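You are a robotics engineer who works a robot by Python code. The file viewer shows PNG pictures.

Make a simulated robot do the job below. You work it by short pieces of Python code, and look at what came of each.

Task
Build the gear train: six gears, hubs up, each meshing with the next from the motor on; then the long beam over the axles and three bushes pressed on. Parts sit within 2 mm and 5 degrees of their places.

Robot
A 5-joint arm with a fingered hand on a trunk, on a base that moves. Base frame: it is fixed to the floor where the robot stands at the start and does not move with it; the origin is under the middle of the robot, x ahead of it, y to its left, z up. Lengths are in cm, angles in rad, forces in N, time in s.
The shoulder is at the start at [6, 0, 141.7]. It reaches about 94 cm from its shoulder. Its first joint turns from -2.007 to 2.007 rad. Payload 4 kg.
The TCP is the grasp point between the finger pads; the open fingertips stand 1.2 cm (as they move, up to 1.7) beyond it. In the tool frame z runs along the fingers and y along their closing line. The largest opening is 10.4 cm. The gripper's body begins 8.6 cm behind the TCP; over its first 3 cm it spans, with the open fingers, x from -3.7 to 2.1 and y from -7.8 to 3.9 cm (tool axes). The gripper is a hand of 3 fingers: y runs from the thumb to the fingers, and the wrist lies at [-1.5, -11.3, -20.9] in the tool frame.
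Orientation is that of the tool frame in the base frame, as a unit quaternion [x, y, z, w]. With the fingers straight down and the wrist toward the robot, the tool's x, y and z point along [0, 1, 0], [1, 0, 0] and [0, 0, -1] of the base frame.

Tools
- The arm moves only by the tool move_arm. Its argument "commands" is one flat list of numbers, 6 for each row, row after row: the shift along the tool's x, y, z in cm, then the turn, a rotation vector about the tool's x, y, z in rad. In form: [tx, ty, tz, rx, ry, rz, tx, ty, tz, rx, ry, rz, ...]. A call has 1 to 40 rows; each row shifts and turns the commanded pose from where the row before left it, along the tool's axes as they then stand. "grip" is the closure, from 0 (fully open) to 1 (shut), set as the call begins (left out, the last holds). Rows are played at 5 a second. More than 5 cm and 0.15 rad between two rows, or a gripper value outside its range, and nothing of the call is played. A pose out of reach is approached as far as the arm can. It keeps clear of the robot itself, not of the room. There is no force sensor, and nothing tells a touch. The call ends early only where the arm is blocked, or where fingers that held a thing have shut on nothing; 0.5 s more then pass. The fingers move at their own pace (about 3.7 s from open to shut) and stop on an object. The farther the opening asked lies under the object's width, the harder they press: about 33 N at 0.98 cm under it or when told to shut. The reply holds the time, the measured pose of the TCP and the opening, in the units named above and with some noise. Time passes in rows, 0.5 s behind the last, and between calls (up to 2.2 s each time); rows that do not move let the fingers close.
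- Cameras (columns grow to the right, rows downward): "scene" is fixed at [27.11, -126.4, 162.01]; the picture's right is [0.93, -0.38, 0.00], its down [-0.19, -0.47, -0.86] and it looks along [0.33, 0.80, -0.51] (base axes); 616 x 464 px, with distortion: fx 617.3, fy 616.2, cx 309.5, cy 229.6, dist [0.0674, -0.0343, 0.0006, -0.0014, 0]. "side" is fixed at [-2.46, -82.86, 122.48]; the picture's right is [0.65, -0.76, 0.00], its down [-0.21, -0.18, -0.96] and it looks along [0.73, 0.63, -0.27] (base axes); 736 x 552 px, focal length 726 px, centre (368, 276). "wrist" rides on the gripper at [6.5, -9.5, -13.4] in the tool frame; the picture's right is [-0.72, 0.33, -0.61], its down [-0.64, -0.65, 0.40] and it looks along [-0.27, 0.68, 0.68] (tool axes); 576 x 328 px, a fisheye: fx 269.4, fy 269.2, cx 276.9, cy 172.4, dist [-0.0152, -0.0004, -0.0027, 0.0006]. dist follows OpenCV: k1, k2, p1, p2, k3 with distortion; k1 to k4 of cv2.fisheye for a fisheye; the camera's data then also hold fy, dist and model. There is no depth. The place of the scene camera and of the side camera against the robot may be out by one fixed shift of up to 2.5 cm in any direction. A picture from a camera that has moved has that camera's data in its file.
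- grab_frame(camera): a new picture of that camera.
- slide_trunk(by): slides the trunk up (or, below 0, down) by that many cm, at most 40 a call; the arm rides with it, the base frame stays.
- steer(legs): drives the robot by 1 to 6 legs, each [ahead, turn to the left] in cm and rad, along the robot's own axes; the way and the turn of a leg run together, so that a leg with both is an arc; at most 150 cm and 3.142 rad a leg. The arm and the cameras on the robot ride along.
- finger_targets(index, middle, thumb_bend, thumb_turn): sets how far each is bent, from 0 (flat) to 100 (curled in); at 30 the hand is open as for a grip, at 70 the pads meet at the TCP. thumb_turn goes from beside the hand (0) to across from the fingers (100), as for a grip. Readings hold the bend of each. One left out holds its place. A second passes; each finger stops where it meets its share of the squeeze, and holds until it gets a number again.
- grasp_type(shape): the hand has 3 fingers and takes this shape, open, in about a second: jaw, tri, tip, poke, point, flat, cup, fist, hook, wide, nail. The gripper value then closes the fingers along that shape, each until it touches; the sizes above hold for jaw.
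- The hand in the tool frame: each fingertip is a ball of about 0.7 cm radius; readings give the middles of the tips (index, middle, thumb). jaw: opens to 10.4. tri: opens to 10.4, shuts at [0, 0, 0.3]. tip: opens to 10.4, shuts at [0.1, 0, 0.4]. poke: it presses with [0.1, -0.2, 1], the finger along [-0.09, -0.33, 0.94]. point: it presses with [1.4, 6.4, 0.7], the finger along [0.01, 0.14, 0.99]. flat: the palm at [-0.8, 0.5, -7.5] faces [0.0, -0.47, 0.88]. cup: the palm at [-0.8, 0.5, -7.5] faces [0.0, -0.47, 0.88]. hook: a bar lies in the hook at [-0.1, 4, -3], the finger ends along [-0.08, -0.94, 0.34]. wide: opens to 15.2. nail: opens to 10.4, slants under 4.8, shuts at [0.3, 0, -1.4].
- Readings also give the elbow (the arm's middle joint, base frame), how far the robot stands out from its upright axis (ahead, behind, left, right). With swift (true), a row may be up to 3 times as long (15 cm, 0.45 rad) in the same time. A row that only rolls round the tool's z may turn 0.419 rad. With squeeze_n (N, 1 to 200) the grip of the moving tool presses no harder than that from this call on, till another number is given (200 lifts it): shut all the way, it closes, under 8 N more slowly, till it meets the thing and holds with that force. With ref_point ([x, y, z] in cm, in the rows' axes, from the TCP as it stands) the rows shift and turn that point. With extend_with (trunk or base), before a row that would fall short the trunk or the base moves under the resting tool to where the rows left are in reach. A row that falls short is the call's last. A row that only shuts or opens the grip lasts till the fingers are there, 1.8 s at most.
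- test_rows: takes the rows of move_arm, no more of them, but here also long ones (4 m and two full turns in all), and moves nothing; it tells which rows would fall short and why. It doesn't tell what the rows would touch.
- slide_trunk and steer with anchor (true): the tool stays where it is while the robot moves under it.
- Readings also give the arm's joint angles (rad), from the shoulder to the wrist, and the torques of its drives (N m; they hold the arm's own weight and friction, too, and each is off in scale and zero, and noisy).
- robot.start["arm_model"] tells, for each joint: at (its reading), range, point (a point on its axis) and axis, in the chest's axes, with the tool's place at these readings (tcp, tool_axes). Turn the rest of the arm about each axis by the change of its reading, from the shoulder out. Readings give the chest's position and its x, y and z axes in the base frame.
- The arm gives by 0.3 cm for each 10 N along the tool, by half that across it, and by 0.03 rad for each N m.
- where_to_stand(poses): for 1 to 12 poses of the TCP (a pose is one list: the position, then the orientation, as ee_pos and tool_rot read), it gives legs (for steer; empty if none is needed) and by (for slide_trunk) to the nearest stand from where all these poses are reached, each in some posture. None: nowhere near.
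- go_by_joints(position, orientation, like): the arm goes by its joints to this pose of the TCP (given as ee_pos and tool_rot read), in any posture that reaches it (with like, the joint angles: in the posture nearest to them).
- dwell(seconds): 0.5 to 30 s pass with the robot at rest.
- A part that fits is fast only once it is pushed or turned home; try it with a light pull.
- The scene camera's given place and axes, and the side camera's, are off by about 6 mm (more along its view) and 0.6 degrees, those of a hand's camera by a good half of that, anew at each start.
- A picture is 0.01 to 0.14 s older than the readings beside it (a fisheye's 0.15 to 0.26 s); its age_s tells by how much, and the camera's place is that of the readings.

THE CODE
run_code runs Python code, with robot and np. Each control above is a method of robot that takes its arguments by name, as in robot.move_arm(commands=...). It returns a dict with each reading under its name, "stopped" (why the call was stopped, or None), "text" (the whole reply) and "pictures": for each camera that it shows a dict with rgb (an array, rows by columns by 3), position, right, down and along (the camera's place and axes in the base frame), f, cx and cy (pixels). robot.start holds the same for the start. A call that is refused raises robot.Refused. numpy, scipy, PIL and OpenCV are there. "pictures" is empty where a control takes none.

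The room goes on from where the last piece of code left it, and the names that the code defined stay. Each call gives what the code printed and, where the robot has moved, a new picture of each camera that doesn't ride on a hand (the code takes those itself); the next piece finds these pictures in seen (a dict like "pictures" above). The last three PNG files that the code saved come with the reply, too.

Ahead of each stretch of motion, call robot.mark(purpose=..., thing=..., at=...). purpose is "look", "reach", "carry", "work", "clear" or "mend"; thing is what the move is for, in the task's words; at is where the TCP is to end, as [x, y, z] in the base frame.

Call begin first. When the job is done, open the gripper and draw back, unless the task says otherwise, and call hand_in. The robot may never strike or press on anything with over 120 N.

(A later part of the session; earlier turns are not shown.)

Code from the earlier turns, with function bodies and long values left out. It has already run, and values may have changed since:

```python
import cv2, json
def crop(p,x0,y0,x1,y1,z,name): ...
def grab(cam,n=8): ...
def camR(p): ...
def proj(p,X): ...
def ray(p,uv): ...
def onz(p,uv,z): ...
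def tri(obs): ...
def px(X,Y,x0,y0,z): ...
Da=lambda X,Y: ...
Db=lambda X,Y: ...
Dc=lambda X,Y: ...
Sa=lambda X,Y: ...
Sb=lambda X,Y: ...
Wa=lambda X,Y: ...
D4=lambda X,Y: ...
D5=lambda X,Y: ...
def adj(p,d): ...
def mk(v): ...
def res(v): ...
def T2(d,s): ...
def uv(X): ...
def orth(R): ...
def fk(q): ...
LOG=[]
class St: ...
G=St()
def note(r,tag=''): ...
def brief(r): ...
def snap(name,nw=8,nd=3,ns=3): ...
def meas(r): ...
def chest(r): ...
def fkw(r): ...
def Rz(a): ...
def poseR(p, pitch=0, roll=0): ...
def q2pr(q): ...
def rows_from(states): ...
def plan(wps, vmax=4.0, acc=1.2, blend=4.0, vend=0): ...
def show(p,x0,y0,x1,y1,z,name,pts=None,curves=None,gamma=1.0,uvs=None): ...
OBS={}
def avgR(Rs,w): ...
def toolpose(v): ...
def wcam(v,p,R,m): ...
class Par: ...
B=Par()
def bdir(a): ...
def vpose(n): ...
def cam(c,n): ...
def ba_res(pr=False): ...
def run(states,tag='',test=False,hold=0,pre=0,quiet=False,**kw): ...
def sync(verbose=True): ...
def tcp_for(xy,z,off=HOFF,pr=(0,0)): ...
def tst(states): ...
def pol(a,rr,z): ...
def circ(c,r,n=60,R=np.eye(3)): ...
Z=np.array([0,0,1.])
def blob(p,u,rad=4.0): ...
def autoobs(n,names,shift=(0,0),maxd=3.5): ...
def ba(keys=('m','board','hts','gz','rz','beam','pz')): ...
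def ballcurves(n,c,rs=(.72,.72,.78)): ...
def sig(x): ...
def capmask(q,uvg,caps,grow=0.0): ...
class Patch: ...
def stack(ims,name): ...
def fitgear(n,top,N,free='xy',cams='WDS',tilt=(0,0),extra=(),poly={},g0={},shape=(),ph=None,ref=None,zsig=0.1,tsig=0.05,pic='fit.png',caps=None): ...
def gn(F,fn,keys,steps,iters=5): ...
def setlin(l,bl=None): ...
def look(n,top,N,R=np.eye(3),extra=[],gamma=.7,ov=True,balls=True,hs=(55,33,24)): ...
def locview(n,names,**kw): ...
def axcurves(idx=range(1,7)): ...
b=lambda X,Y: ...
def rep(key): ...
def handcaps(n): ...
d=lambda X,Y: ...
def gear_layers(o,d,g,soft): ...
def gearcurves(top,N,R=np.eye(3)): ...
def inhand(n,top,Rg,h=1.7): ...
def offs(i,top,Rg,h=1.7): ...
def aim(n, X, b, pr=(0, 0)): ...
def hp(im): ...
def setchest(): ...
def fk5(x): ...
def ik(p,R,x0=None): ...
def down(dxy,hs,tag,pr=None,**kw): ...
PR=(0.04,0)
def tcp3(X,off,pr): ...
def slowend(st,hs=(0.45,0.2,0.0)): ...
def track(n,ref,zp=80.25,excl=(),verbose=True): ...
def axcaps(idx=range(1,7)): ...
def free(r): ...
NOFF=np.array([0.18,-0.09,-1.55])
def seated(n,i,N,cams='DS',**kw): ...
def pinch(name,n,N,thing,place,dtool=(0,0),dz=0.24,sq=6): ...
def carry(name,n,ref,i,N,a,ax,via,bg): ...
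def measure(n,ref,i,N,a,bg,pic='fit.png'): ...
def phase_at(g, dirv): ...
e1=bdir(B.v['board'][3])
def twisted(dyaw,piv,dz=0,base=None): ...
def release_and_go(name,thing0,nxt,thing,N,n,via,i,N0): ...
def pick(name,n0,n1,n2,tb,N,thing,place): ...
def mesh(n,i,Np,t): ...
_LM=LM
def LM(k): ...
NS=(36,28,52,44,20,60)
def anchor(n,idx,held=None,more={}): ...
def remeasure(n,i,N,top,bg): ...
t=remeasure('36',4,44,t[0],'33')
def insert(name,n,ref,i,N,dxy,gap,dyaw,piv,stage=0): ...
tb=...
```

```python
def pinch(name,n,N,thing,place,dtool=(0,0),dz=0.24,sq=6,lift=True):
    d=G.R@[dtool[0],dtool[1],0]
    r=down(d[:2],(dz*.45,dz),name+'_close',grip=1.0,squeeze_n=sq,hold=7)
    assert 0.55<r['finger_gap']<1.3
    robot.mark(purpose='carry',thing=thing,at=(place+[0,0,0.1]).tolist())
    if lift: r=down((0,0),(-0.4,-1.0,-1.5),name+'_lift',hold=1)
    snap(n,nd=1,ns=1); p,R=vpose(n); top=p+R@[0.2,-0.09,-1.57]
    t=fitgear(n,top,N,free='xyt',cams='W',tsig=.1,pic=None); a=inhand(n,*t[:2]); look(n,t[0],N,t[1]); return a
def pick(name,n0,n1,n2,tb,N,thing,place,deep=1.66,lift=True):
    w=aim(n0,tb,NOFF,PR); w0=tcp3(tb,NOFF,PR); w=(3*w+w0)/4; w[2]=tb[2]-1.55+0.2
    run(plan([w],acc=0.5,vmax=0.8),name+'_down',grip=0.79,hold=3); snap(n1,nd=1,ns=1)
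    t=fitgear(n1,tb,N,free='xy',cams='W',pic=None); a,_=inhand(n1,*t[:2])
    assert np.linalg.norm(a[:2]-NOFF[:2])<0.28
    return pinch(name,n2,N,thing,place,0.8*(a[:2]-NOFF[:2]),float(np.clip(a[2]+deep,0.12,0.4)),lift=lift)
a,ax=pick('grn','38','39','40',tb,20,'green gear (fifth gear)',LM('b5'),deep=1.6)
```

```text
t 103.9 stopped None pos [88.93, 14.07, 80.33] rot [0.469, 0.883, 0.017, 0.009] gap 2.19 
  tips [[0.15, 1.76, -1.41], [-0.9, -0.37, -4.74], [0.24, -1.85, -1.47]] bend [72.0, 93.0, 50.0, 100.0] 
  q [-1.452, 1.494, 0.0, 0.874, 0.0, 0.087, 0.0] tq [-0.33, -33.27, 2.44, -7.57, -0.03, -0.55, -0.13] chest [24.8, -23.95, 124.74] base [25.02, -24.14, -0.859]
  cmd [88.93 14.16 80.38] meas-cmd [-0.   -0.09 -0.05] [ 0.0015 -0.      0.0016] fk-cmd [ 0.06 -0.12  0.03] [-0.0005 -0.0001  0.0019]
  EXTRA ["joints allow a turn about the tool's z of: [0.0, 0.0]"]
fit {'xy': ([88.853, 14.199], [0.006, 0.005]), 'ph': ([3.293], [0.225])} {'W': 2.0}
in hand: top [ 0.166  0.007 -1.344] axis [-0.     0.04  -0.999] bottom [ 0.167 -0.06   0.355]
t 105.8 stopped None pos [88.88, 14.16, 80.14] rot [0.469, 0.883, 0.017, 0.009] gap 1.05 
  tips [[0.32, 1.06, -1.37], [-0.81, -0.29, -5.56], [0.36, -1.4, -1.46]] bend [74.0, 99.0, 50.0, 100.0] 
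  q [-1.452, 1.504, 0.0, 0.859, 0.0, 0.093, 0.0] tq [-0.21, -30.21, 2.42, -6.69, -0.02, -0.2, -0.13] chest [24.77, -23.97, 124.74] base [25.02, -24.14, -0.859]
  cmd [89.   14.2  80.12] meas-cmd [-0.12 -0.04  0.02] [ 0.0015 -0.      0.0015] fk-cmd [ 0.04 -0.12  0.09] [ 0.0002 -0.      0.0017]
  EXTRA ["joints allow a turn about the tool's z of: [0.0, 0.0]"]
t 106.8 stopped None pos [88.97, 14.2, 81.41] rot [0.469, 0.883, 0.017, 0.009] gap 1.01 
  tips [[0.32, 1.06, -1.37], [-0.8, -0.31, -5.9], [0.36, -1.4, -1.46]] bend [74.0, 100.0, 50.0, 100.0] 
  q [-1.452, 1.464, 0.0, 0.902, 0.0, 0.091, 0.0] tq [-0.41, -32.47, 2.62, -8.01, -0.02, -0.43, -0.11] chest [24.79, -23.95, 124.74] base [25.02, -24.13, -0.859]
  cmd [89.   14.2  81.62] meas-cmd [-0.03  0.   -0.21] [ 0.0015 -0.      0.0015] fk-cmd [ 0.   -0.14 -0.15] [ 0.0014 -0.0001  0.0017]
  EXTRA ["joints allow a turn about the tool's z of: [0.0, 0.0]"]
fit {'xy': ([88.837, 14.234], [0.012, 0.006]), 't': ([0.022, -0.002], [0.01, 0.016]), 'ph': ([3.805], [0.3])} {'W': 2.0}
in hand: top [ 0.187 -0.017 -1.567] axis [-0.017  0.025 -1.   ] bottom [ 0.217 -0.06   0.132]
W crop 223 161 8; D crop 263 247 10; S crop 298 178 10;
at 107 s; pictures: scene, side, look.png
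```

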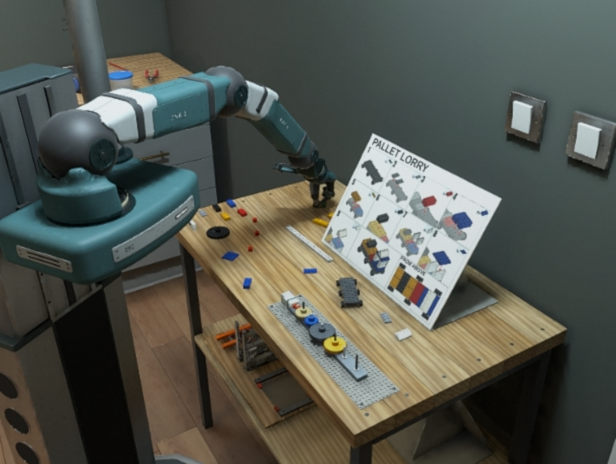

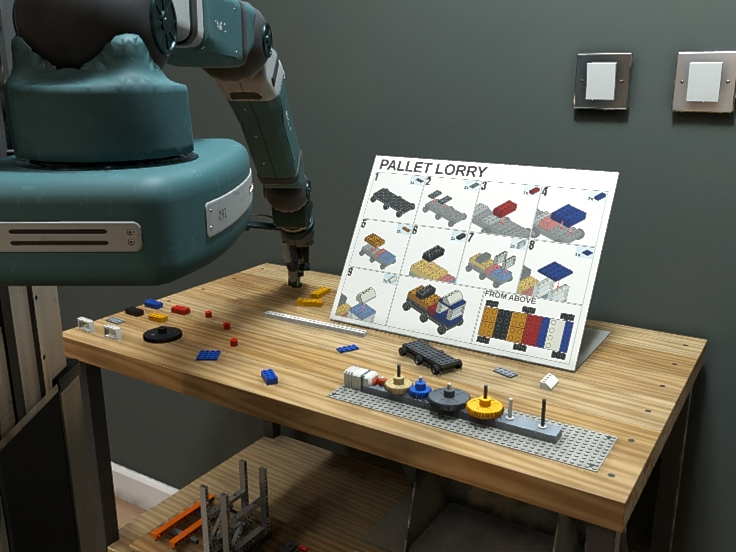

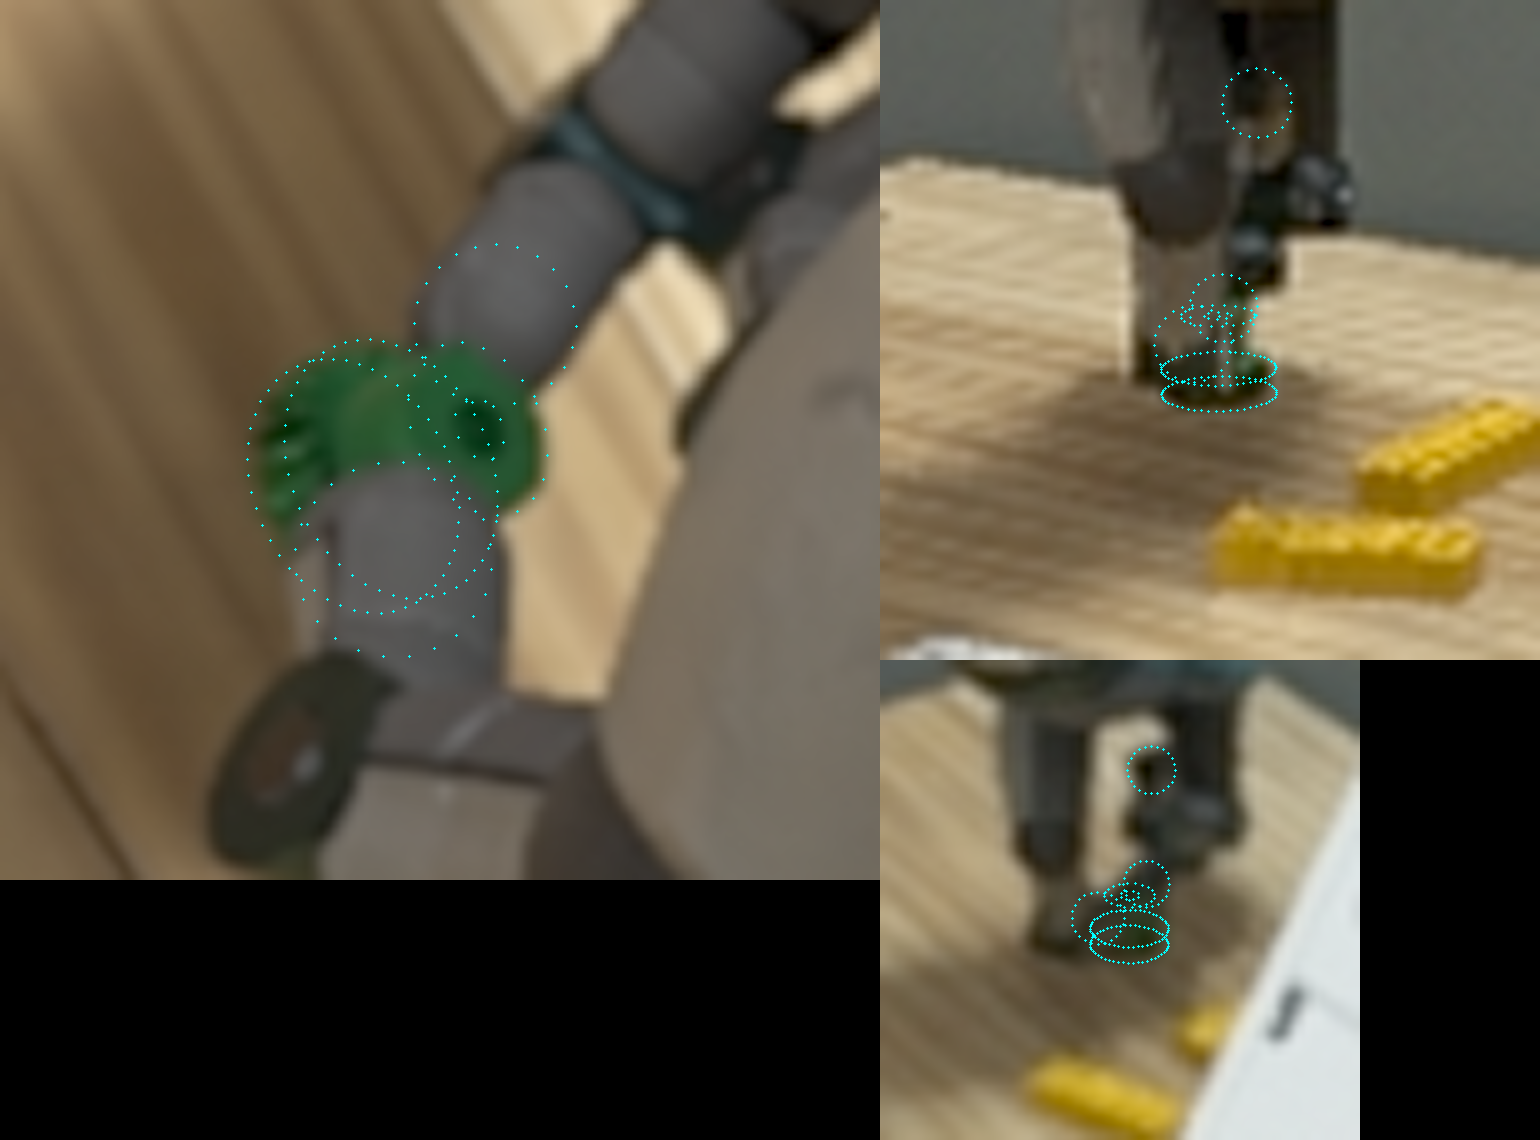

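```python
import inspect
t=carry('grn','41','36',5,20,a,ax,[[75.5,0,86.5],[70.5,-22,87]],'38')
```

```text
t 112.7 stopped None pos [67.73, -44.83, 84.6] rot [0.842, 0.539, 0.011, 0.017] gap 0.88 
  tips [[0.35, 1.12, -1.32], [-0.81, -0.47, -5.41], [0.36, -1.4, -1.46]] bend [74.0, 98.0, 50.0, 100.0] 
  q [-0.426, 0.974, 0.0, 2.279, 0.0, -0.798, 0.002] tq [-0.24, -22.58, 2.53, -1.29, 0.0, -0.55, -0.08] chest [24.78, -23.97, 124.74] base [25.02, -24.14, -0.859]
  cmd [ 67.52 -44.65  84.62] meas-cmd [ 0.21 -0.18 -0.02] [-0.0005  0.0002  0.0009] fk-cmd [ 0.08 -0.13  0.01] [-0.0008  0.0011  0.0025]
  EXTRA ["joints allow a turn about the tool's z of: [0.0, 0.0]"]
track 41 83 med px 0.43 d [-0.08   0.081 -0.091 -0.    -0.     0.003] pose [ 67.598 -44.702  84.572] -cmd [ 0.074 -0.055 -0.049]
fit {'xy': ([67.523, -44.501], [0.009, 0.012]), 't': ([-0.006, -0.018], [0.013, 0.01]), 'ph': ([1.161], [0.323])} {'W': np.float64(5.6)}
bottom-axle tip [-0.01  -0.084  0.501] top-axle [-0.041 -0.073  2.201] axis [-0.018  0.006  1.   ]
fit {'xy': ([67.508, -44.48], [0.008, 0.01]), 'z': ([86.181], [0.006]), 't': ([0.04, 0.006], [0.01, 0.007]), 'ph': ([0.84], [0.192])} {'W': np.float64(5.5), 'D': np.float64(8.7), 'S': np.float64(5.2)}
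in hand: top [ 0.166 -0.107 -1.615] axis [-0.033  0.064 -0.997] bottom [ 0.222 -0.215  0.08 ]
bottom-axle tip [-0.067  0.015  0.546] top-axle [-0.056 -0.053  2.245] axis [ 0.006 -0.04   0.999]
W crop 191 151 6; D crop 470 355 8; S crop 320 321 10;
at 113 s; pictures: scene, side, fit.png, look.png
```

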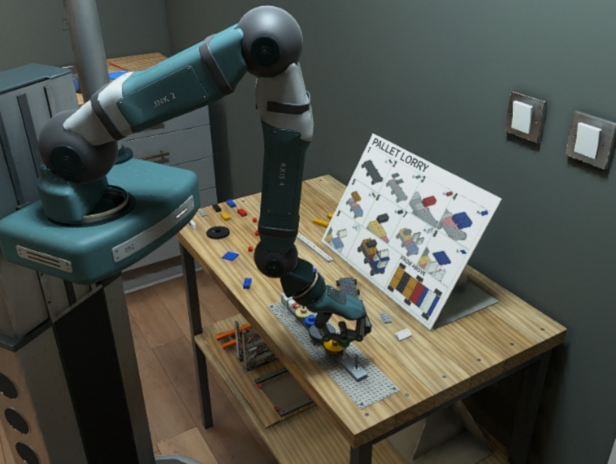

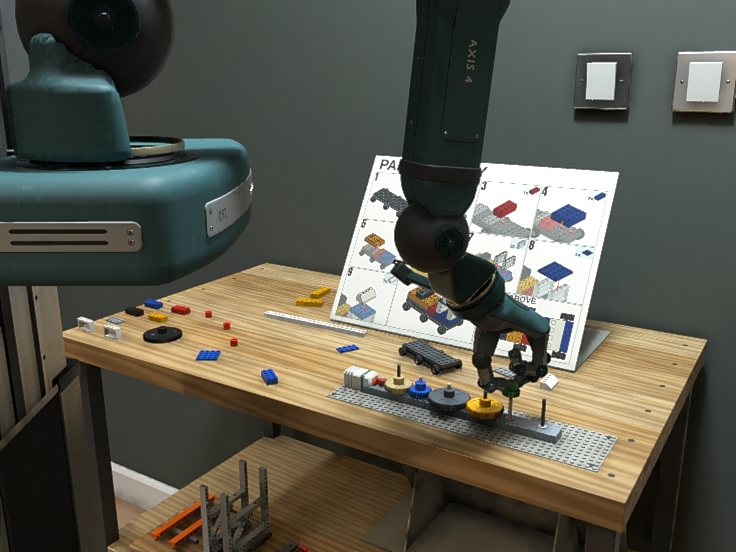

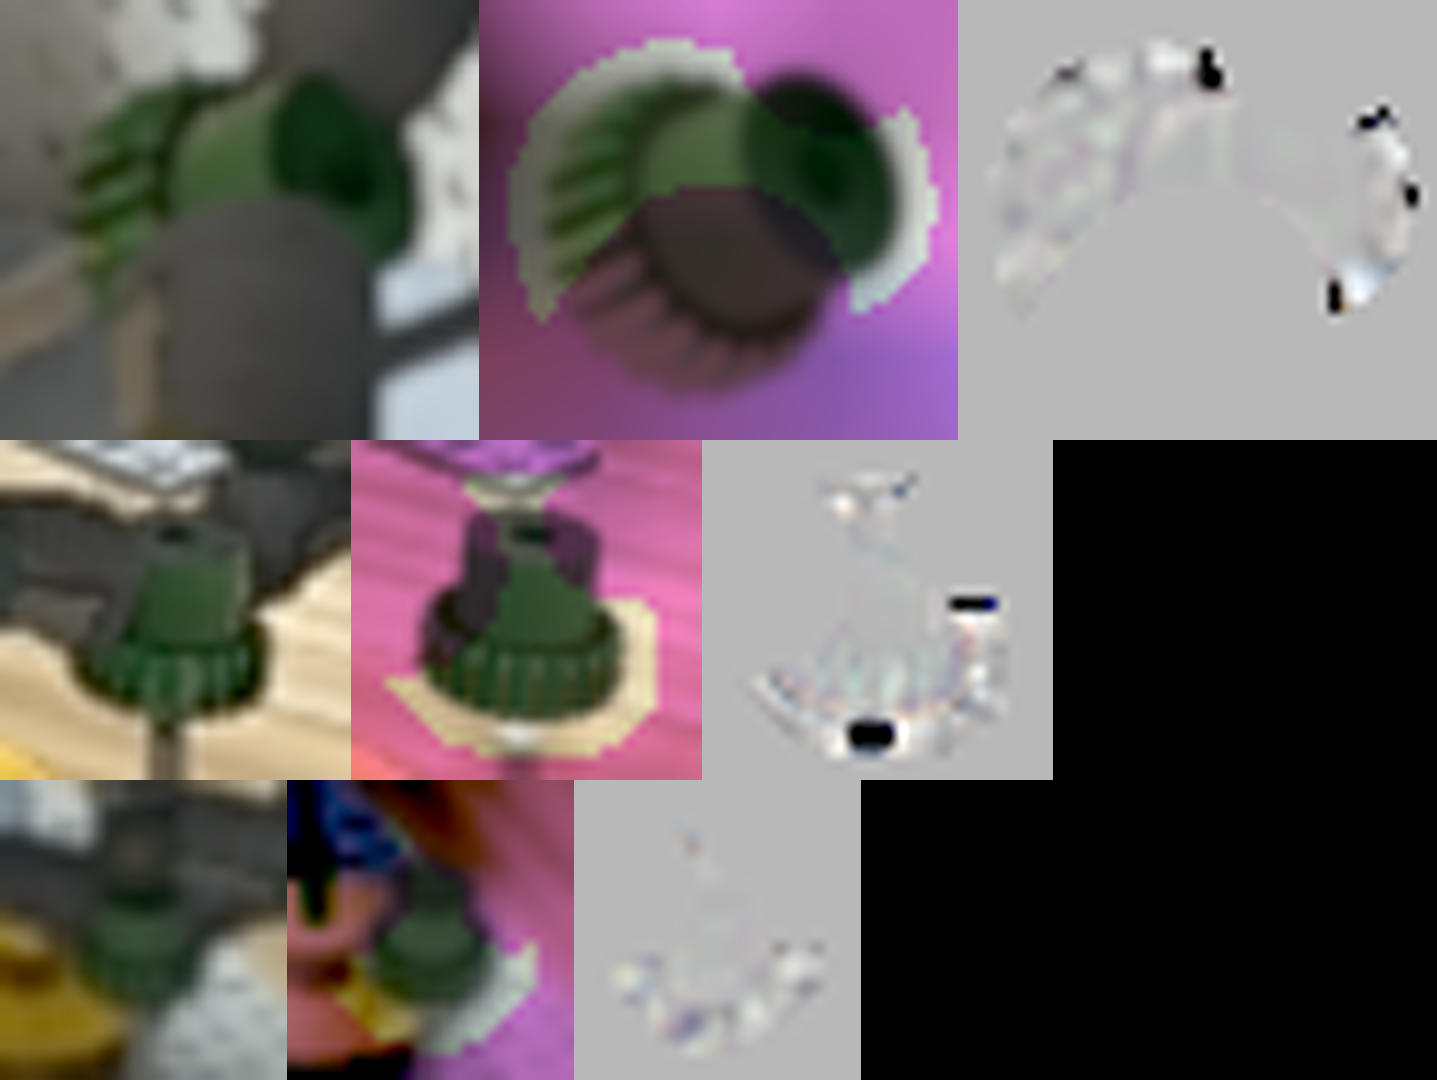

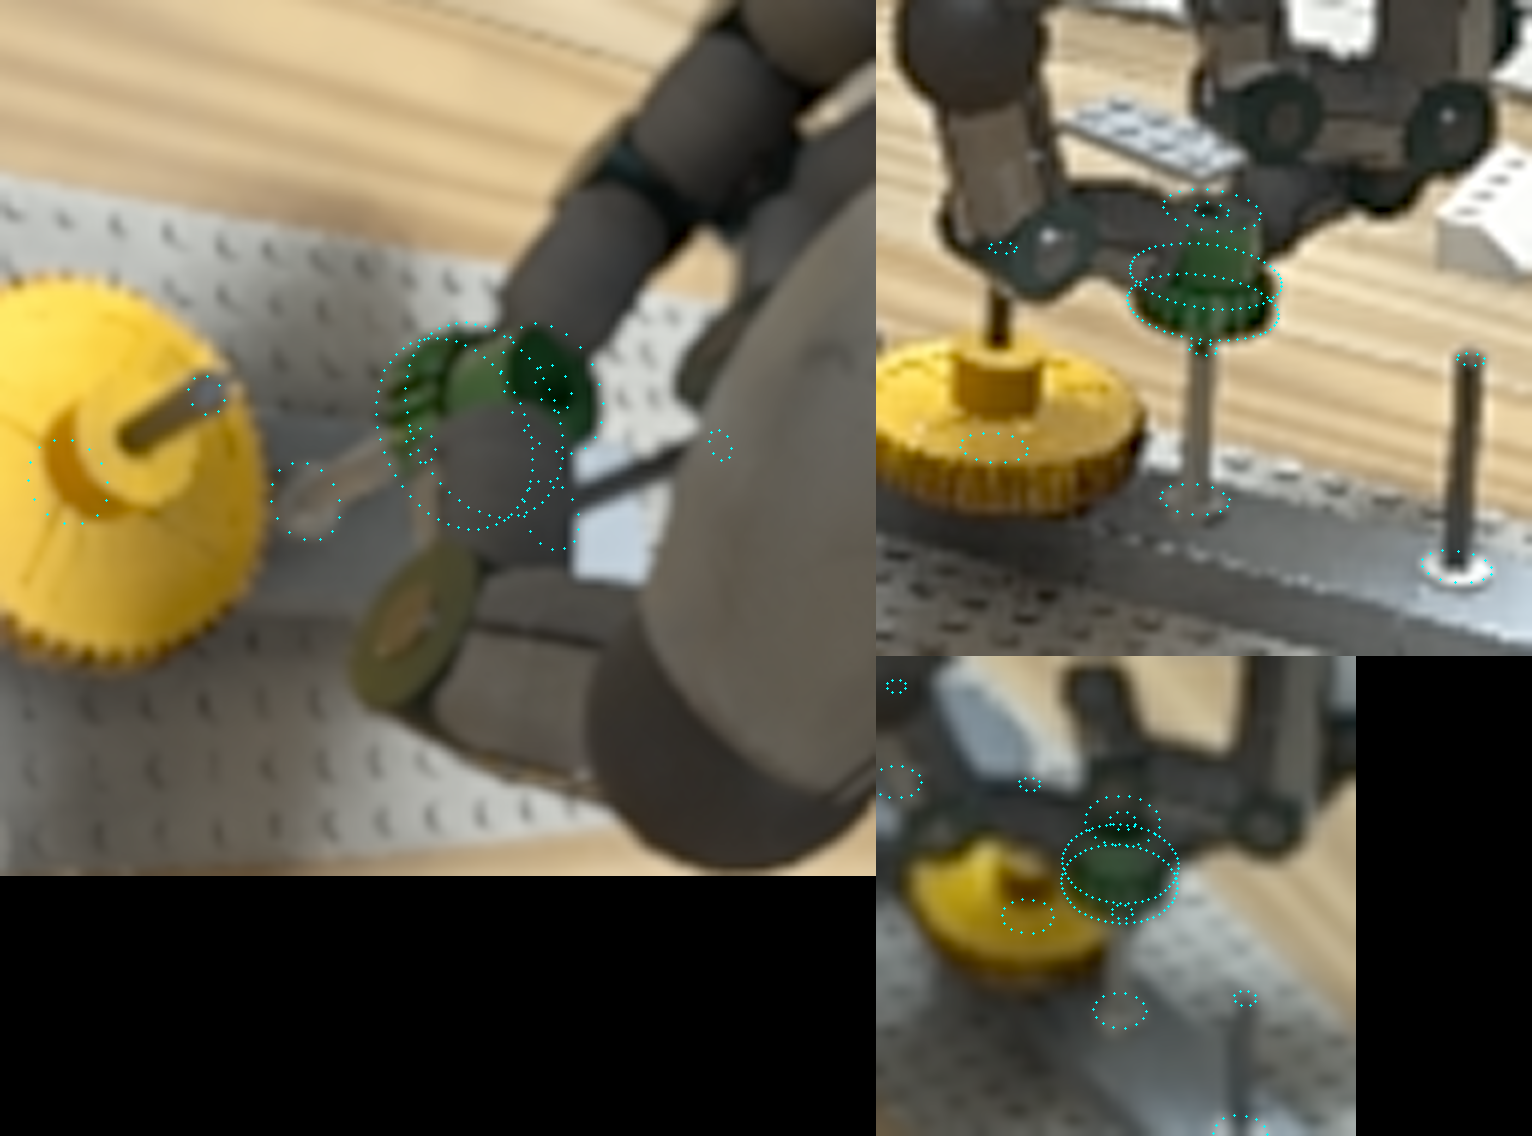

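```python
anchor('41',[2,3,4],np.vstack(gearcurves(t[0],21)))
t=remeasure('41',5,20,t[0],'38')
dy=mesh('41',5,44,t)
for cs in ['W','D','WD']:
    t2=fitgear('41',t[0],20,free='xy',cams=cs,ref='38',pic=None); offs(5,*t2[:2]); print(cs, phase_at(t2[2],-e1), phase_at(t[2],-e1))
```

```text
fit {'xy': ([65.902, -32.638], [0.003, 0.003]), 'ph': ([4.246], [0.083])} {'W': np.float64(7.7)}
fit {'xy': ([66.537, -36.624], [0.002, 0.002]), 'ph': ([-0.037], [0.049])} {'W': np.float64(5.1)}
fit {'xy': ([67.244, -41.393], [0.003, 0.002]), 'ph': ([4.242], [0.087])} {'W': np.float64(5.4)}

view 41 [-0.124  0.088 -0.08  -0.     0.     0.   ] rms 0.16 pose [ 67.55 -44.69  84.58] -cmd [ 0.03 -0.05 -0.04]
{'g2': [0.1, -0.1], 'g3': [-0.2, 0.3], 'g4': [-0.1, 0.0]}
fit {'xy': ([67.462, -44.463], [0.008, 0.01]), 'z': ([86.194], [0.006]), 't': ([0.018, -0.003], [0.01, 0.006]), 'ph': ([1.12], [0.189])} {'W': np.float64(5.5), 'D': np.float64(8.3), 'S': np.float64(5.1)}
in hand: top [ 0.173 -0.113 -1.617] axis [-0.017  0.046 -0.999] bottom [ 0.202 -0.192  0.08 ]
bottom-axle tip [-0.097 -0.004  0.558] top-axle [-0.103 -0.036  2.258] axis [-0.003 -0.018  1.   ]
W crop 191 151 6; D crop 469 355 8; S crop 320 321 10; 
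fit {'xy': ([67.089, -41.278], [0.003, 0.002]), 'ph': ([4.307], [0.081])} {'W': np.float64(5.3)}
prev gear off [ 0.006 -0.015] phase sum 0.67 turn ccw by 0.055
fit {'xy': ([67.463, -44.452], [0.007, 0.007]), 'ph': ([0.815], [0.199])} {'W': np.float64(5.8)}
bottom-axle tip [-0.101 -0.025  0.558] top-axle [-0.101 -0.025  2.258] axis [0. 0. 1.]
W 0.350724246386533 0.3021455145089238
fit {'xy': ([67.442, -44.452], [0.014, 0.011]), 'ph': ([1.578], [0.367])} {'D': np.float64(7.9)}
bottom-axle tip [-0.122 -0.024  0.558] top-axle [-0.122 -0.024  2.258] axis [0. 0. 1.]
D 0.22933939554349703 0.3021455145089238
fit {'xy': ([67.46, -44.449], [0.006, 0.006]), 'ph': ([1.112], [0.15])} {'W': np.float64(5.8), 'D': np.float64(7.9)}
bottom-axle tip [-0.105 -0.021  0.558] top-axle [-0.105 -0.021  2.258] axis [0. 0. 1.]
WD 0.30337892363521846 0.3021455145089238
at 113 s; pictures: look.png, a.png
```

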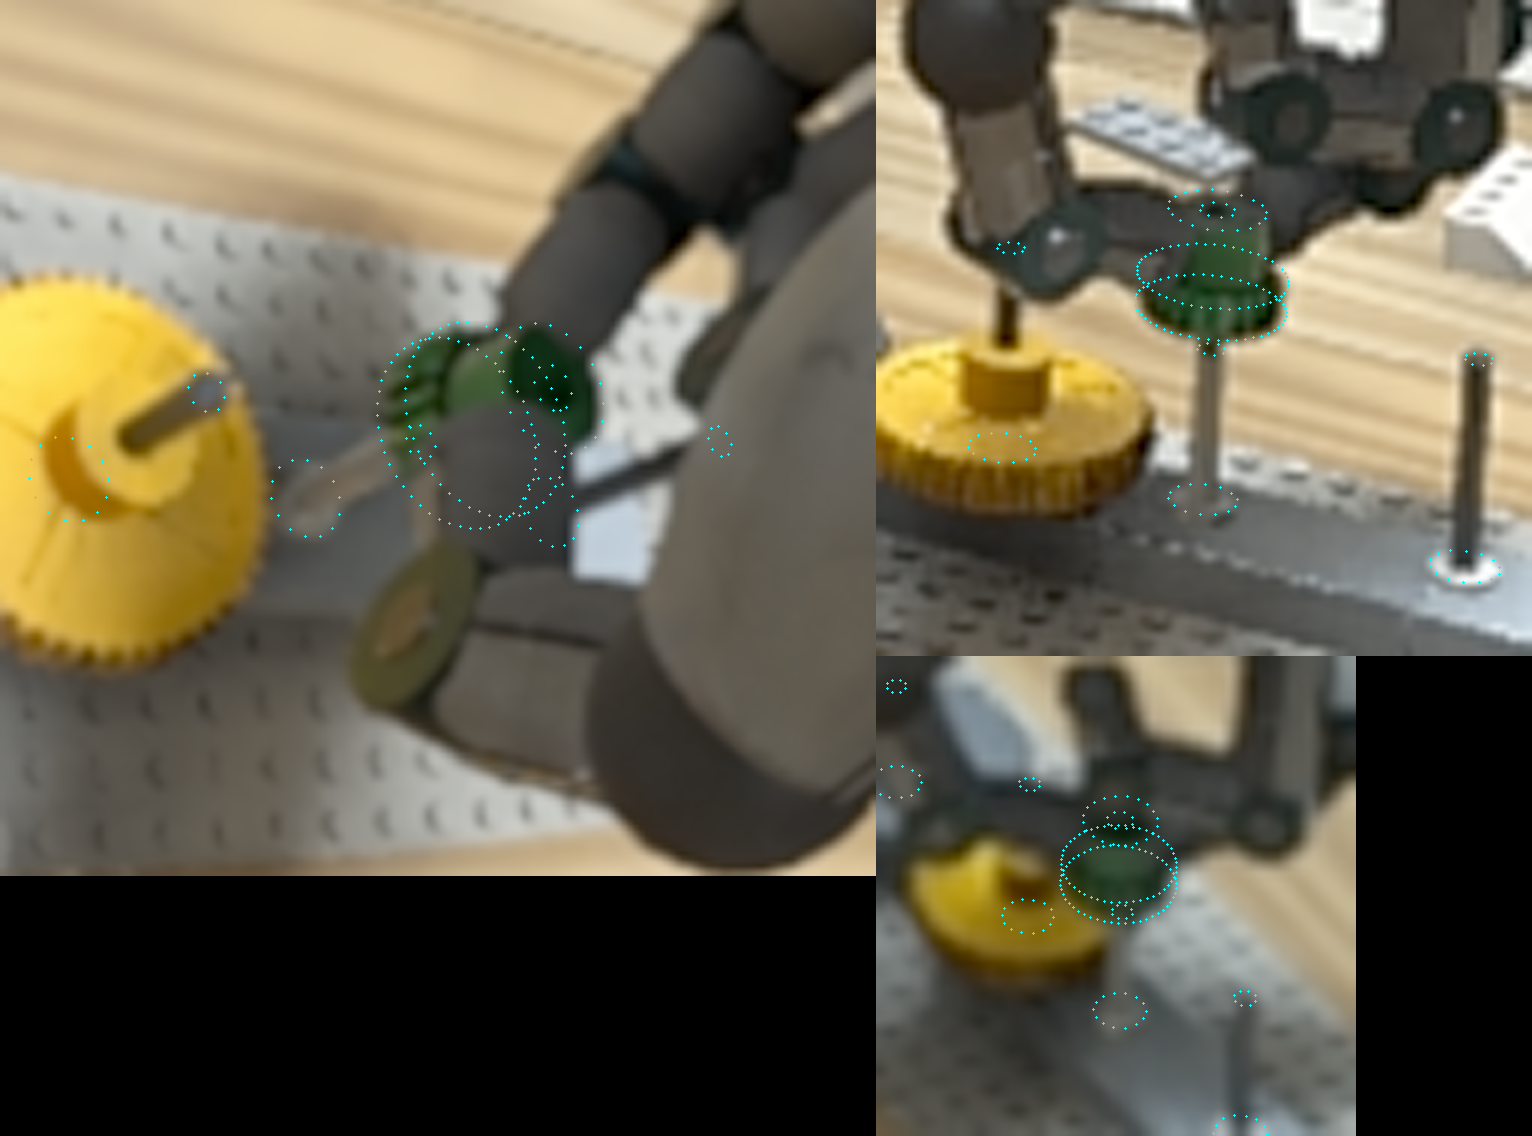

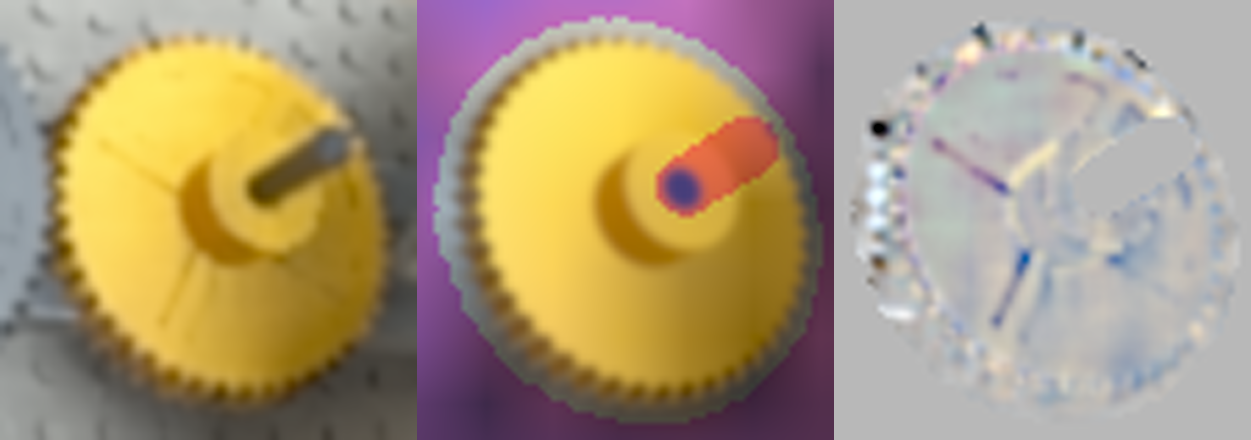

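```python
insert('grn','42','41',5,20,(0.08,0.012),0.6,0.03,[0.2,-0.15,-1.1])
seated('42',5,20,cams='WD')
```

```text
t 114.4 stopped None pos [67.68, -44.74, 83.53] rot [0.842, 0.539, 0.012, 0.017] gap 0.91 
  tips [[0.35, 1.12, -1.32], [-0.85, -0.36, -5.67], [0.36, -1.4, -1.46]] bend [74.0, 99.0, 50.0, 100.0] 
  q [-0.428, 1.007, 0.0, 2.262, 0.0, -0.813, 0.002] tq [-0.2, -20.0, 2.58, 0.35, -0.04, 0.15, -0.11] chest [24.77, -23.86, 124.69] base [25.02, -24.14, -0.859]
  cmd [ 67.6  -44.63  83.67] meas-cmd [ 0.08 -0.11 -0.14] [-0.0016  0.0018  0.002 ] fk-cmd [-0.06  0.09 -0.11] [0.0006 0.0011 0.0015]
  EXTRA ["joints allow a turn about the tool's z of: [0.0, 0.0]"]
track 42 107 med px 0.19 d [-0.06  -0.036  0.027  0.     0.    -0.   ] pose [ 67.569 -44.668  83.595] -cmd [-0.035 -0.033 -0.076]
W crop 183 154 6; D crop 469 370 8; S crop 320 329 10; 
fit {'xy': ([67.47, -44.421], [0.023, 0.021]), 'z': ([83.288], [0.021]), 't': ([-0.153, 0.044], [0.016, 0.02]), 'ph': ([2.653], [0.504])} {'W': np.float64(4.4), 'D': np.float64(26.7)}
seated 5 [-0.095  0.006  0.076]
at 114 s; pictures: scene, side, look.png
```

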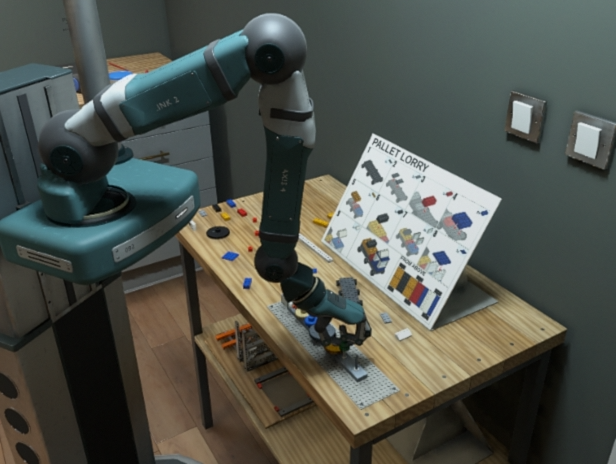

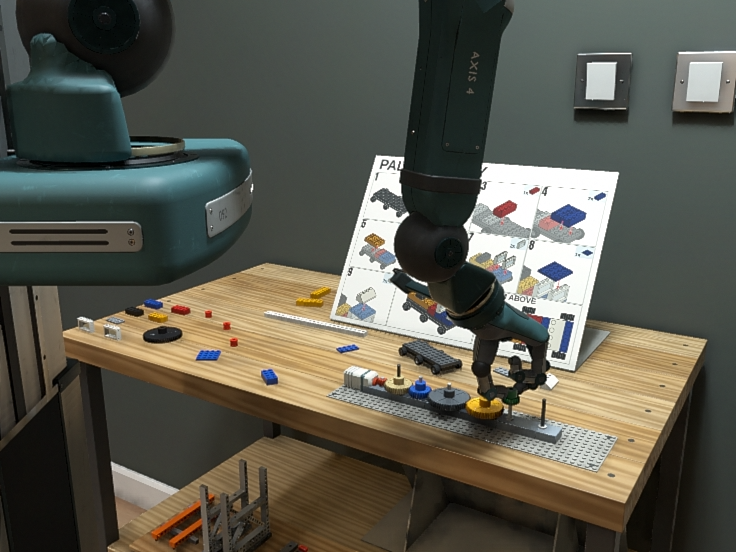

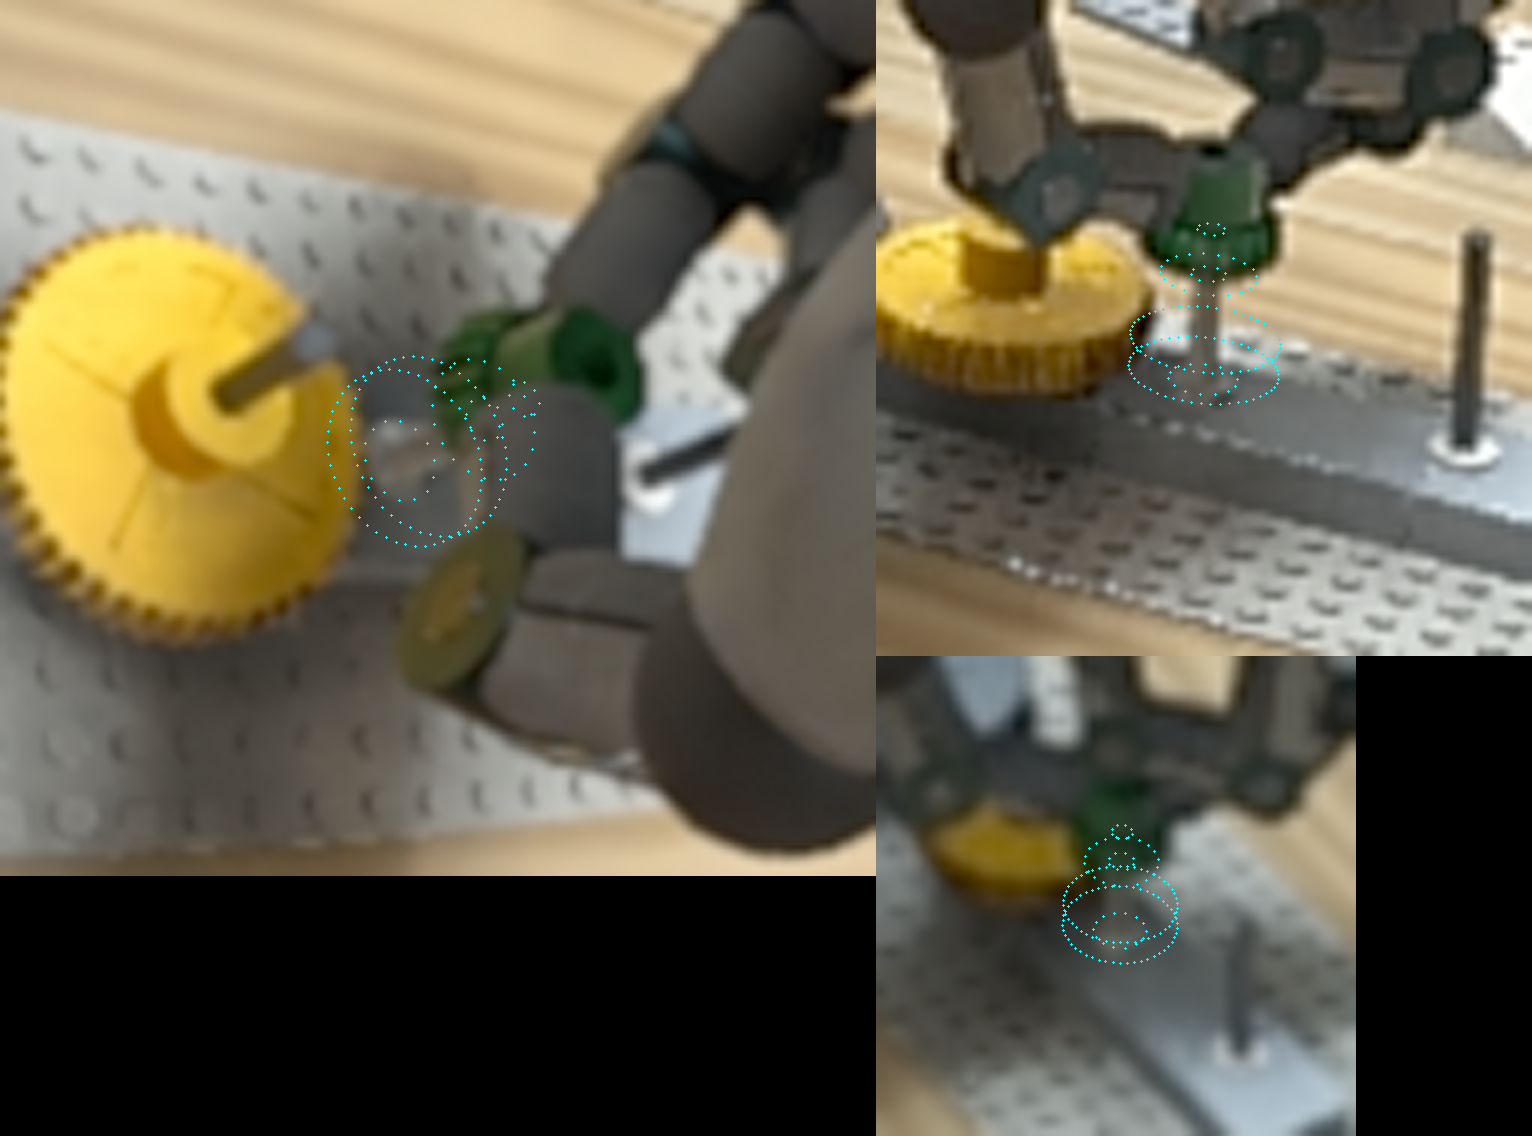

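```python
p,R=vpose('42'); top=p+R@[0.173,-0.113,-1.617]
anchor('42',[2,3,4],np.vstack(gearcurves(top,21)))
p,R=vpose('42'); top=p+R@[0.173,-0.113,-1.617]
t=remeasure('42',5,20,top,'38')
for tag,r_ in LOG[-40:]:
    if 'joint torques' in r_ or 'joint_torques' in r_:
        print(tag, r_.get('joint torques',r_.get('joint_torques')))
```

```text
fit {'xy': ([65.807, -32.533], [0.003, 0.003]), 'ph': ([4.247], [0.072])} {'W': np.float64(7.9)}
fit {'xy': ([66.446, -36.498], [0.002, 0.002]), 'ph': ([-0.032], [0.043])} {'W': np.float64(5.0)}
fit {'xy': ([67.135, -41.236], [0.003, 0.002]), 'ph': ([4.14], [0.073])} {'W': np.float64(5.4)}

view 42 [-0.055 -0.027 -0.011 -0.     0.     0.   ] rms 0.2 pose [ 67.57 -44.66  83.56] -cmd [-0.03 -0.02 -0.11]
{'g2': [0.1, -0.2], 'g3': [-0.2, 0.4], 'g4': [0.1, -0.1]}
fit {'xy': ([67.471, -44.385], [0.01, 0.012]), 'z': ([85.169], [0.007]), 't': ([-0.012, -0.054], [0.013, 0.009]), 'ph': ([0.736], [0.283])} {'W': np.float64(3.8), 'D': np.float64(12.0), 'S': np.float64(5.2)}
in hand: top [ 0.208 -0.141 -1.619] axis [-0.01  -0.013 -1.   ] bottom [ 0.226 -0.12   0.081]
bottom-axle tip [-0.002  0.022 -0.465] top-axle [-0.093  0.043  1.233] axis [-0.054  0.012  0.998]
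W crop 191 151 6; D crop 468 363 8; S crop 320 325 10; 
tan_carry [-0.19, -21.14, 2.35, -0.26, -0.06, -0.46, -0.14]
tan_align [-0.35, -20.07, 2.47, -0.18, -0.04, -0.53, -0.12]
tan_align2 [-0.32, -20.96, 2.4, -0.05, -0.03, -0.52, -0.13]
tan_in1 [-0.22, -20.86, 2.49, -0.34, -0.06, -0.62, -0.1]
tan_in2 [-0.26, -21.64, 2.49, 0.16, -0.04, -0.5, -0.12]
tan_seat [-0.15, -20.02, 2.54, 0.97, -0.04, -0.09, -0.14]
tan_open [-0.21, -21.23, 2.57, 0.22, -0.02, -0.53, -0.11]
blu_hover [-0.26, -33.14, 2.45, -7.06, -0.06, -0.59, -0.09]
blu_down [-0.33, -33.23, 2.51, -7.22, -0.03, -0.54, -0.13]
blu_close [-0.31, -30.52, 2.48, -6.34, -0.03, -0.23, -0.14]
blu_lift [0.04, -32.0, 2.47, -7.63, -0.07, -0.46, -0.15]
blu_carry [-0.22, -20.85, 2.66, -0.19, -0.05, -0.55, -0.1]
blu_in1 [-0.18, -21.14, 2.47, -0.62, -0.06, -0.58, -0.09]
blu_in2 [-0.27, -20.89, 2.49, 0.15, -0.04, -0.59, -0.12]
blu_seat [-0.16, -20.35, 2.5, 0.29, -0.03, -0.51, -0.12]
blu_open [-0.24, -21.52, 2.38, 0.16, -0.02, -0.53, -0.12]
gry_hover [-0.3, -31.75, 2.58, -6.38, -0.05, -0.56, -0.14]
gry_down [-0.37, -31.79, 2.39, -6.35, -0.06, -0.55, -0.12]
gry_close [-0.02, -30.16, 2.46, -6.42, -0.05, -0.38, -0.15]
gry_lift [-0.41, -31.44, 2.57, -6.94, -0.03, -0.48, -0.09]
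gry_carry [-0.26, -21.29, 2.54, -0.28, -0.03, -0.54, -0.1]
gry_in1 [-0.41, -20.75, 2.4, -0.31, -0.02, -0.47, -0.12]
gry_in2 [0.0, -19.21, 2.63, 1.44, -0.04, 0.0, -0.16]
gry_twist [0.05, -21.35, 2.41, -0.12, -0.06, -0.34, -0.14]
gry_seat [0.07, -20.76, 2.17, -0.32, -0.04, -0.51, -0.12]
gry_open [-0.35, -21.11, 2.57, -0.48, -0.06, -0.53, -0.12]
yel_hover [-0.1, -22.98, 2.36, -0.8, -0.03, -0.53, -0.12]
yel_down [-0.31, -22.92, 2.74, -0.78, -0.03, -0.48, -0.1]
yel_close [-0.23, -22.38, 2.43, -0.61, -0.05, -0.38, -0.1]
yel_carry [-0.4, -21.46, 2.6, -0.92, -0.03, -0.54, -0.12]
yel_in1 [-0.03, -21.5, 2.61, -1.03, -0.02, -0.53, -0.13]
yel_in2 [1.11, -21.12, 2.38, -0.81, -0.03, -0.54, -0.27]
yel_seat [-0.14, -20.6, 2.45, 0.77, -0.05, 0.02, -0.14]
yel_open [-0.39, -22.28, 2.39, -0.74, -0.05, -0.55, -0.12]
grn_hover [-0.41, -33.58, 2.41, -7.35, -0.01, -0.6, -0.11]
grn_down [-0.33, -33.27, 2.44, -7.57, -0.03, -0.55, -0.13]
grn_close [-0.21, -30.21, 2.42, -6.69, -0.02, -0.2, -0.13]
grn_lift [-0.41, -32.47, 2.62, -8.01, -0.02, -0.43, -0.11]
grn_carry [-0.24, -22.58, 2.53, -1.29, 0.0, -0.55, -0.08]
grn_in1 [-0.2, -20.0, 2.58, 0.35, -0.04, 0.15, -0.11]
at 114 s; pictures: look.png
```

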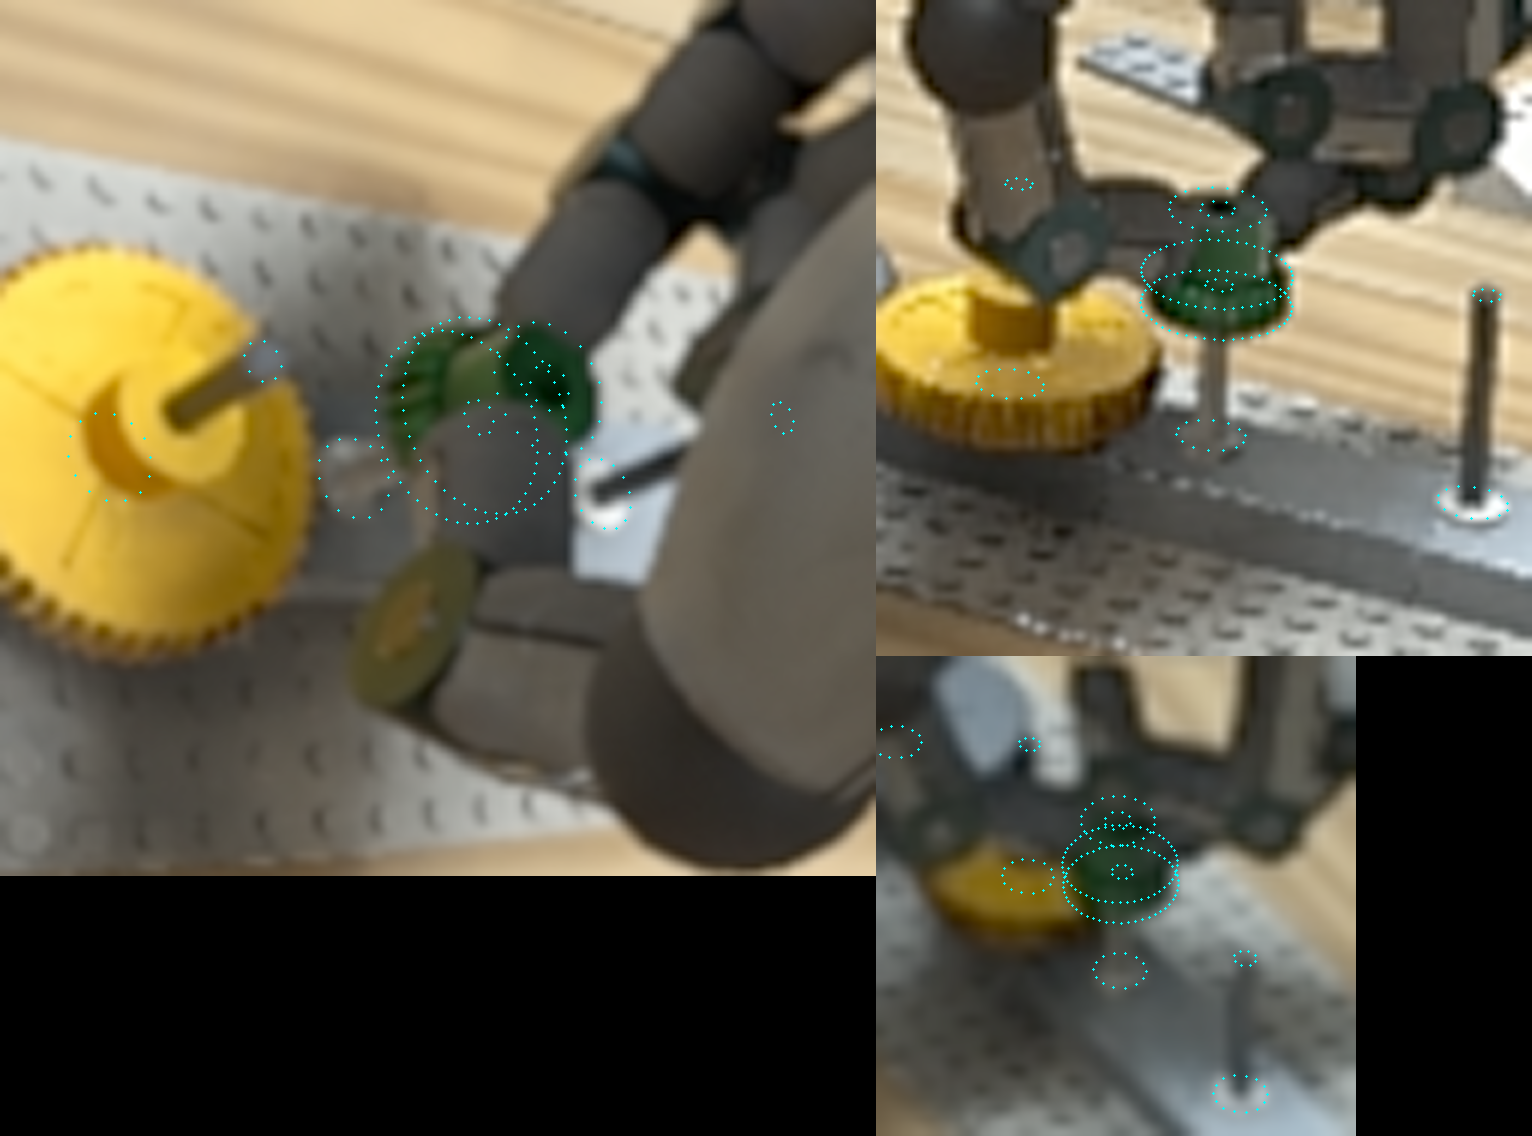

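```python
r=down((0.10,-0.03),(0.0,0.12,0.3),'grn_in1b',hold=1)
if free(r):
    insert('grn','43','41',5,20,(0,0),0.6,0.03,[0.2,-0.15,-1.1],stage=1)
else:
    snap('43',nw=8)
p,R=vpose('43'); top=p+R@[0.19,-0.12,-1.617]
anchor('43',[2,3,4],np.vstack(gearcurves(top,21)))
p,R=vpose('43'); top=p+R@[0.19,-0.12,-1.617]
t=remeasure('43',5,20,top,'38')
```

```text
t 115.7 stopped None pos [67.58, -44.71, 83.37] rot [0.842, 0.538, 0.011, 0.018] gap 0.91 
  tips [[0.35, 1.12, -1.32], [-0.81, -0.3, -5.53], [0.24, -1.37, -1.46]] bend [74.0, 98.0, 50.0, 100.0] 
  q [-0.426, 1.014, 0.0, 2.257, 0.0, -0.817, 0.0] tq [0.12, -21.16, 2.53, 0.71, -0.04, 0.13, -0.19] chest [24.76, -23.85, 124.69] base [25.02, -24.13, -0.859]
  cmd [ 67.7  -44.66  83.37] meas-cmd [-0.12 -0.05 -0.  ] [-0.0022 -0.001   0.004 ] fk-cmd [-0.14  0.01 -0.  ] [-0.0015 -0.0002  0.0022]
  EXTRA ["joints allow a turn about the tool's z of: [0.0, 0.0]"]
fit {'xy': ([65.816, -32.517], [0.002, 0.002]), 'ph': ([4.328], [0.064])} {'W': np.float64(7.0)}
fit {'xy': ([66.46, -36.497], [0.002, 0.002]), 'ph': ([0.021], [0.042])} {'W': np.float64(4.9)}
fit {'xy': ([67.161, -41.252], [0.003, 0.002]), 'ph': ([4.173], [0.078])} {'W': np.float64(5.5)}

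view 43 [-0.058 -0.033 -0.046 -0.     0.    -0.   ] rms 0.21 pose [ 67.57 -44.71  83.38] -cmd [-0.14 -0.05  0.01]
{'g2': [0.2, -0.2], 'g3': [-0.2, 0.4], 'g4': [0.0, 0.0]}
fit {'xy': ([67.505, -44.487], [0.012, 0.012]), 'z': ([85.004], [0.007]), 't': ([0.07, -0.043], [0.013, 0.01]), 'ph': ([-0.112], [0.286])} {'W': np.float64(3.7), 'D': np.float64(10.2), 'S': np.float64(5.3)}
in hand: top [ 0.182 -0.082 -1.633] axis [-0.082  0.032 -0.996] bottom [ 0.32  -0.137  0.061]
bottom-axle tip [ 0.013  0.06  -0.626] top-axle [-0.06  -0.059  1.068] axis [-0.043 -0.07   0.997]
W crop 191 151 6; D crop 469 364 8; S crop 320 326 10;
at 116 s; pictures: scene, side, look.png
```

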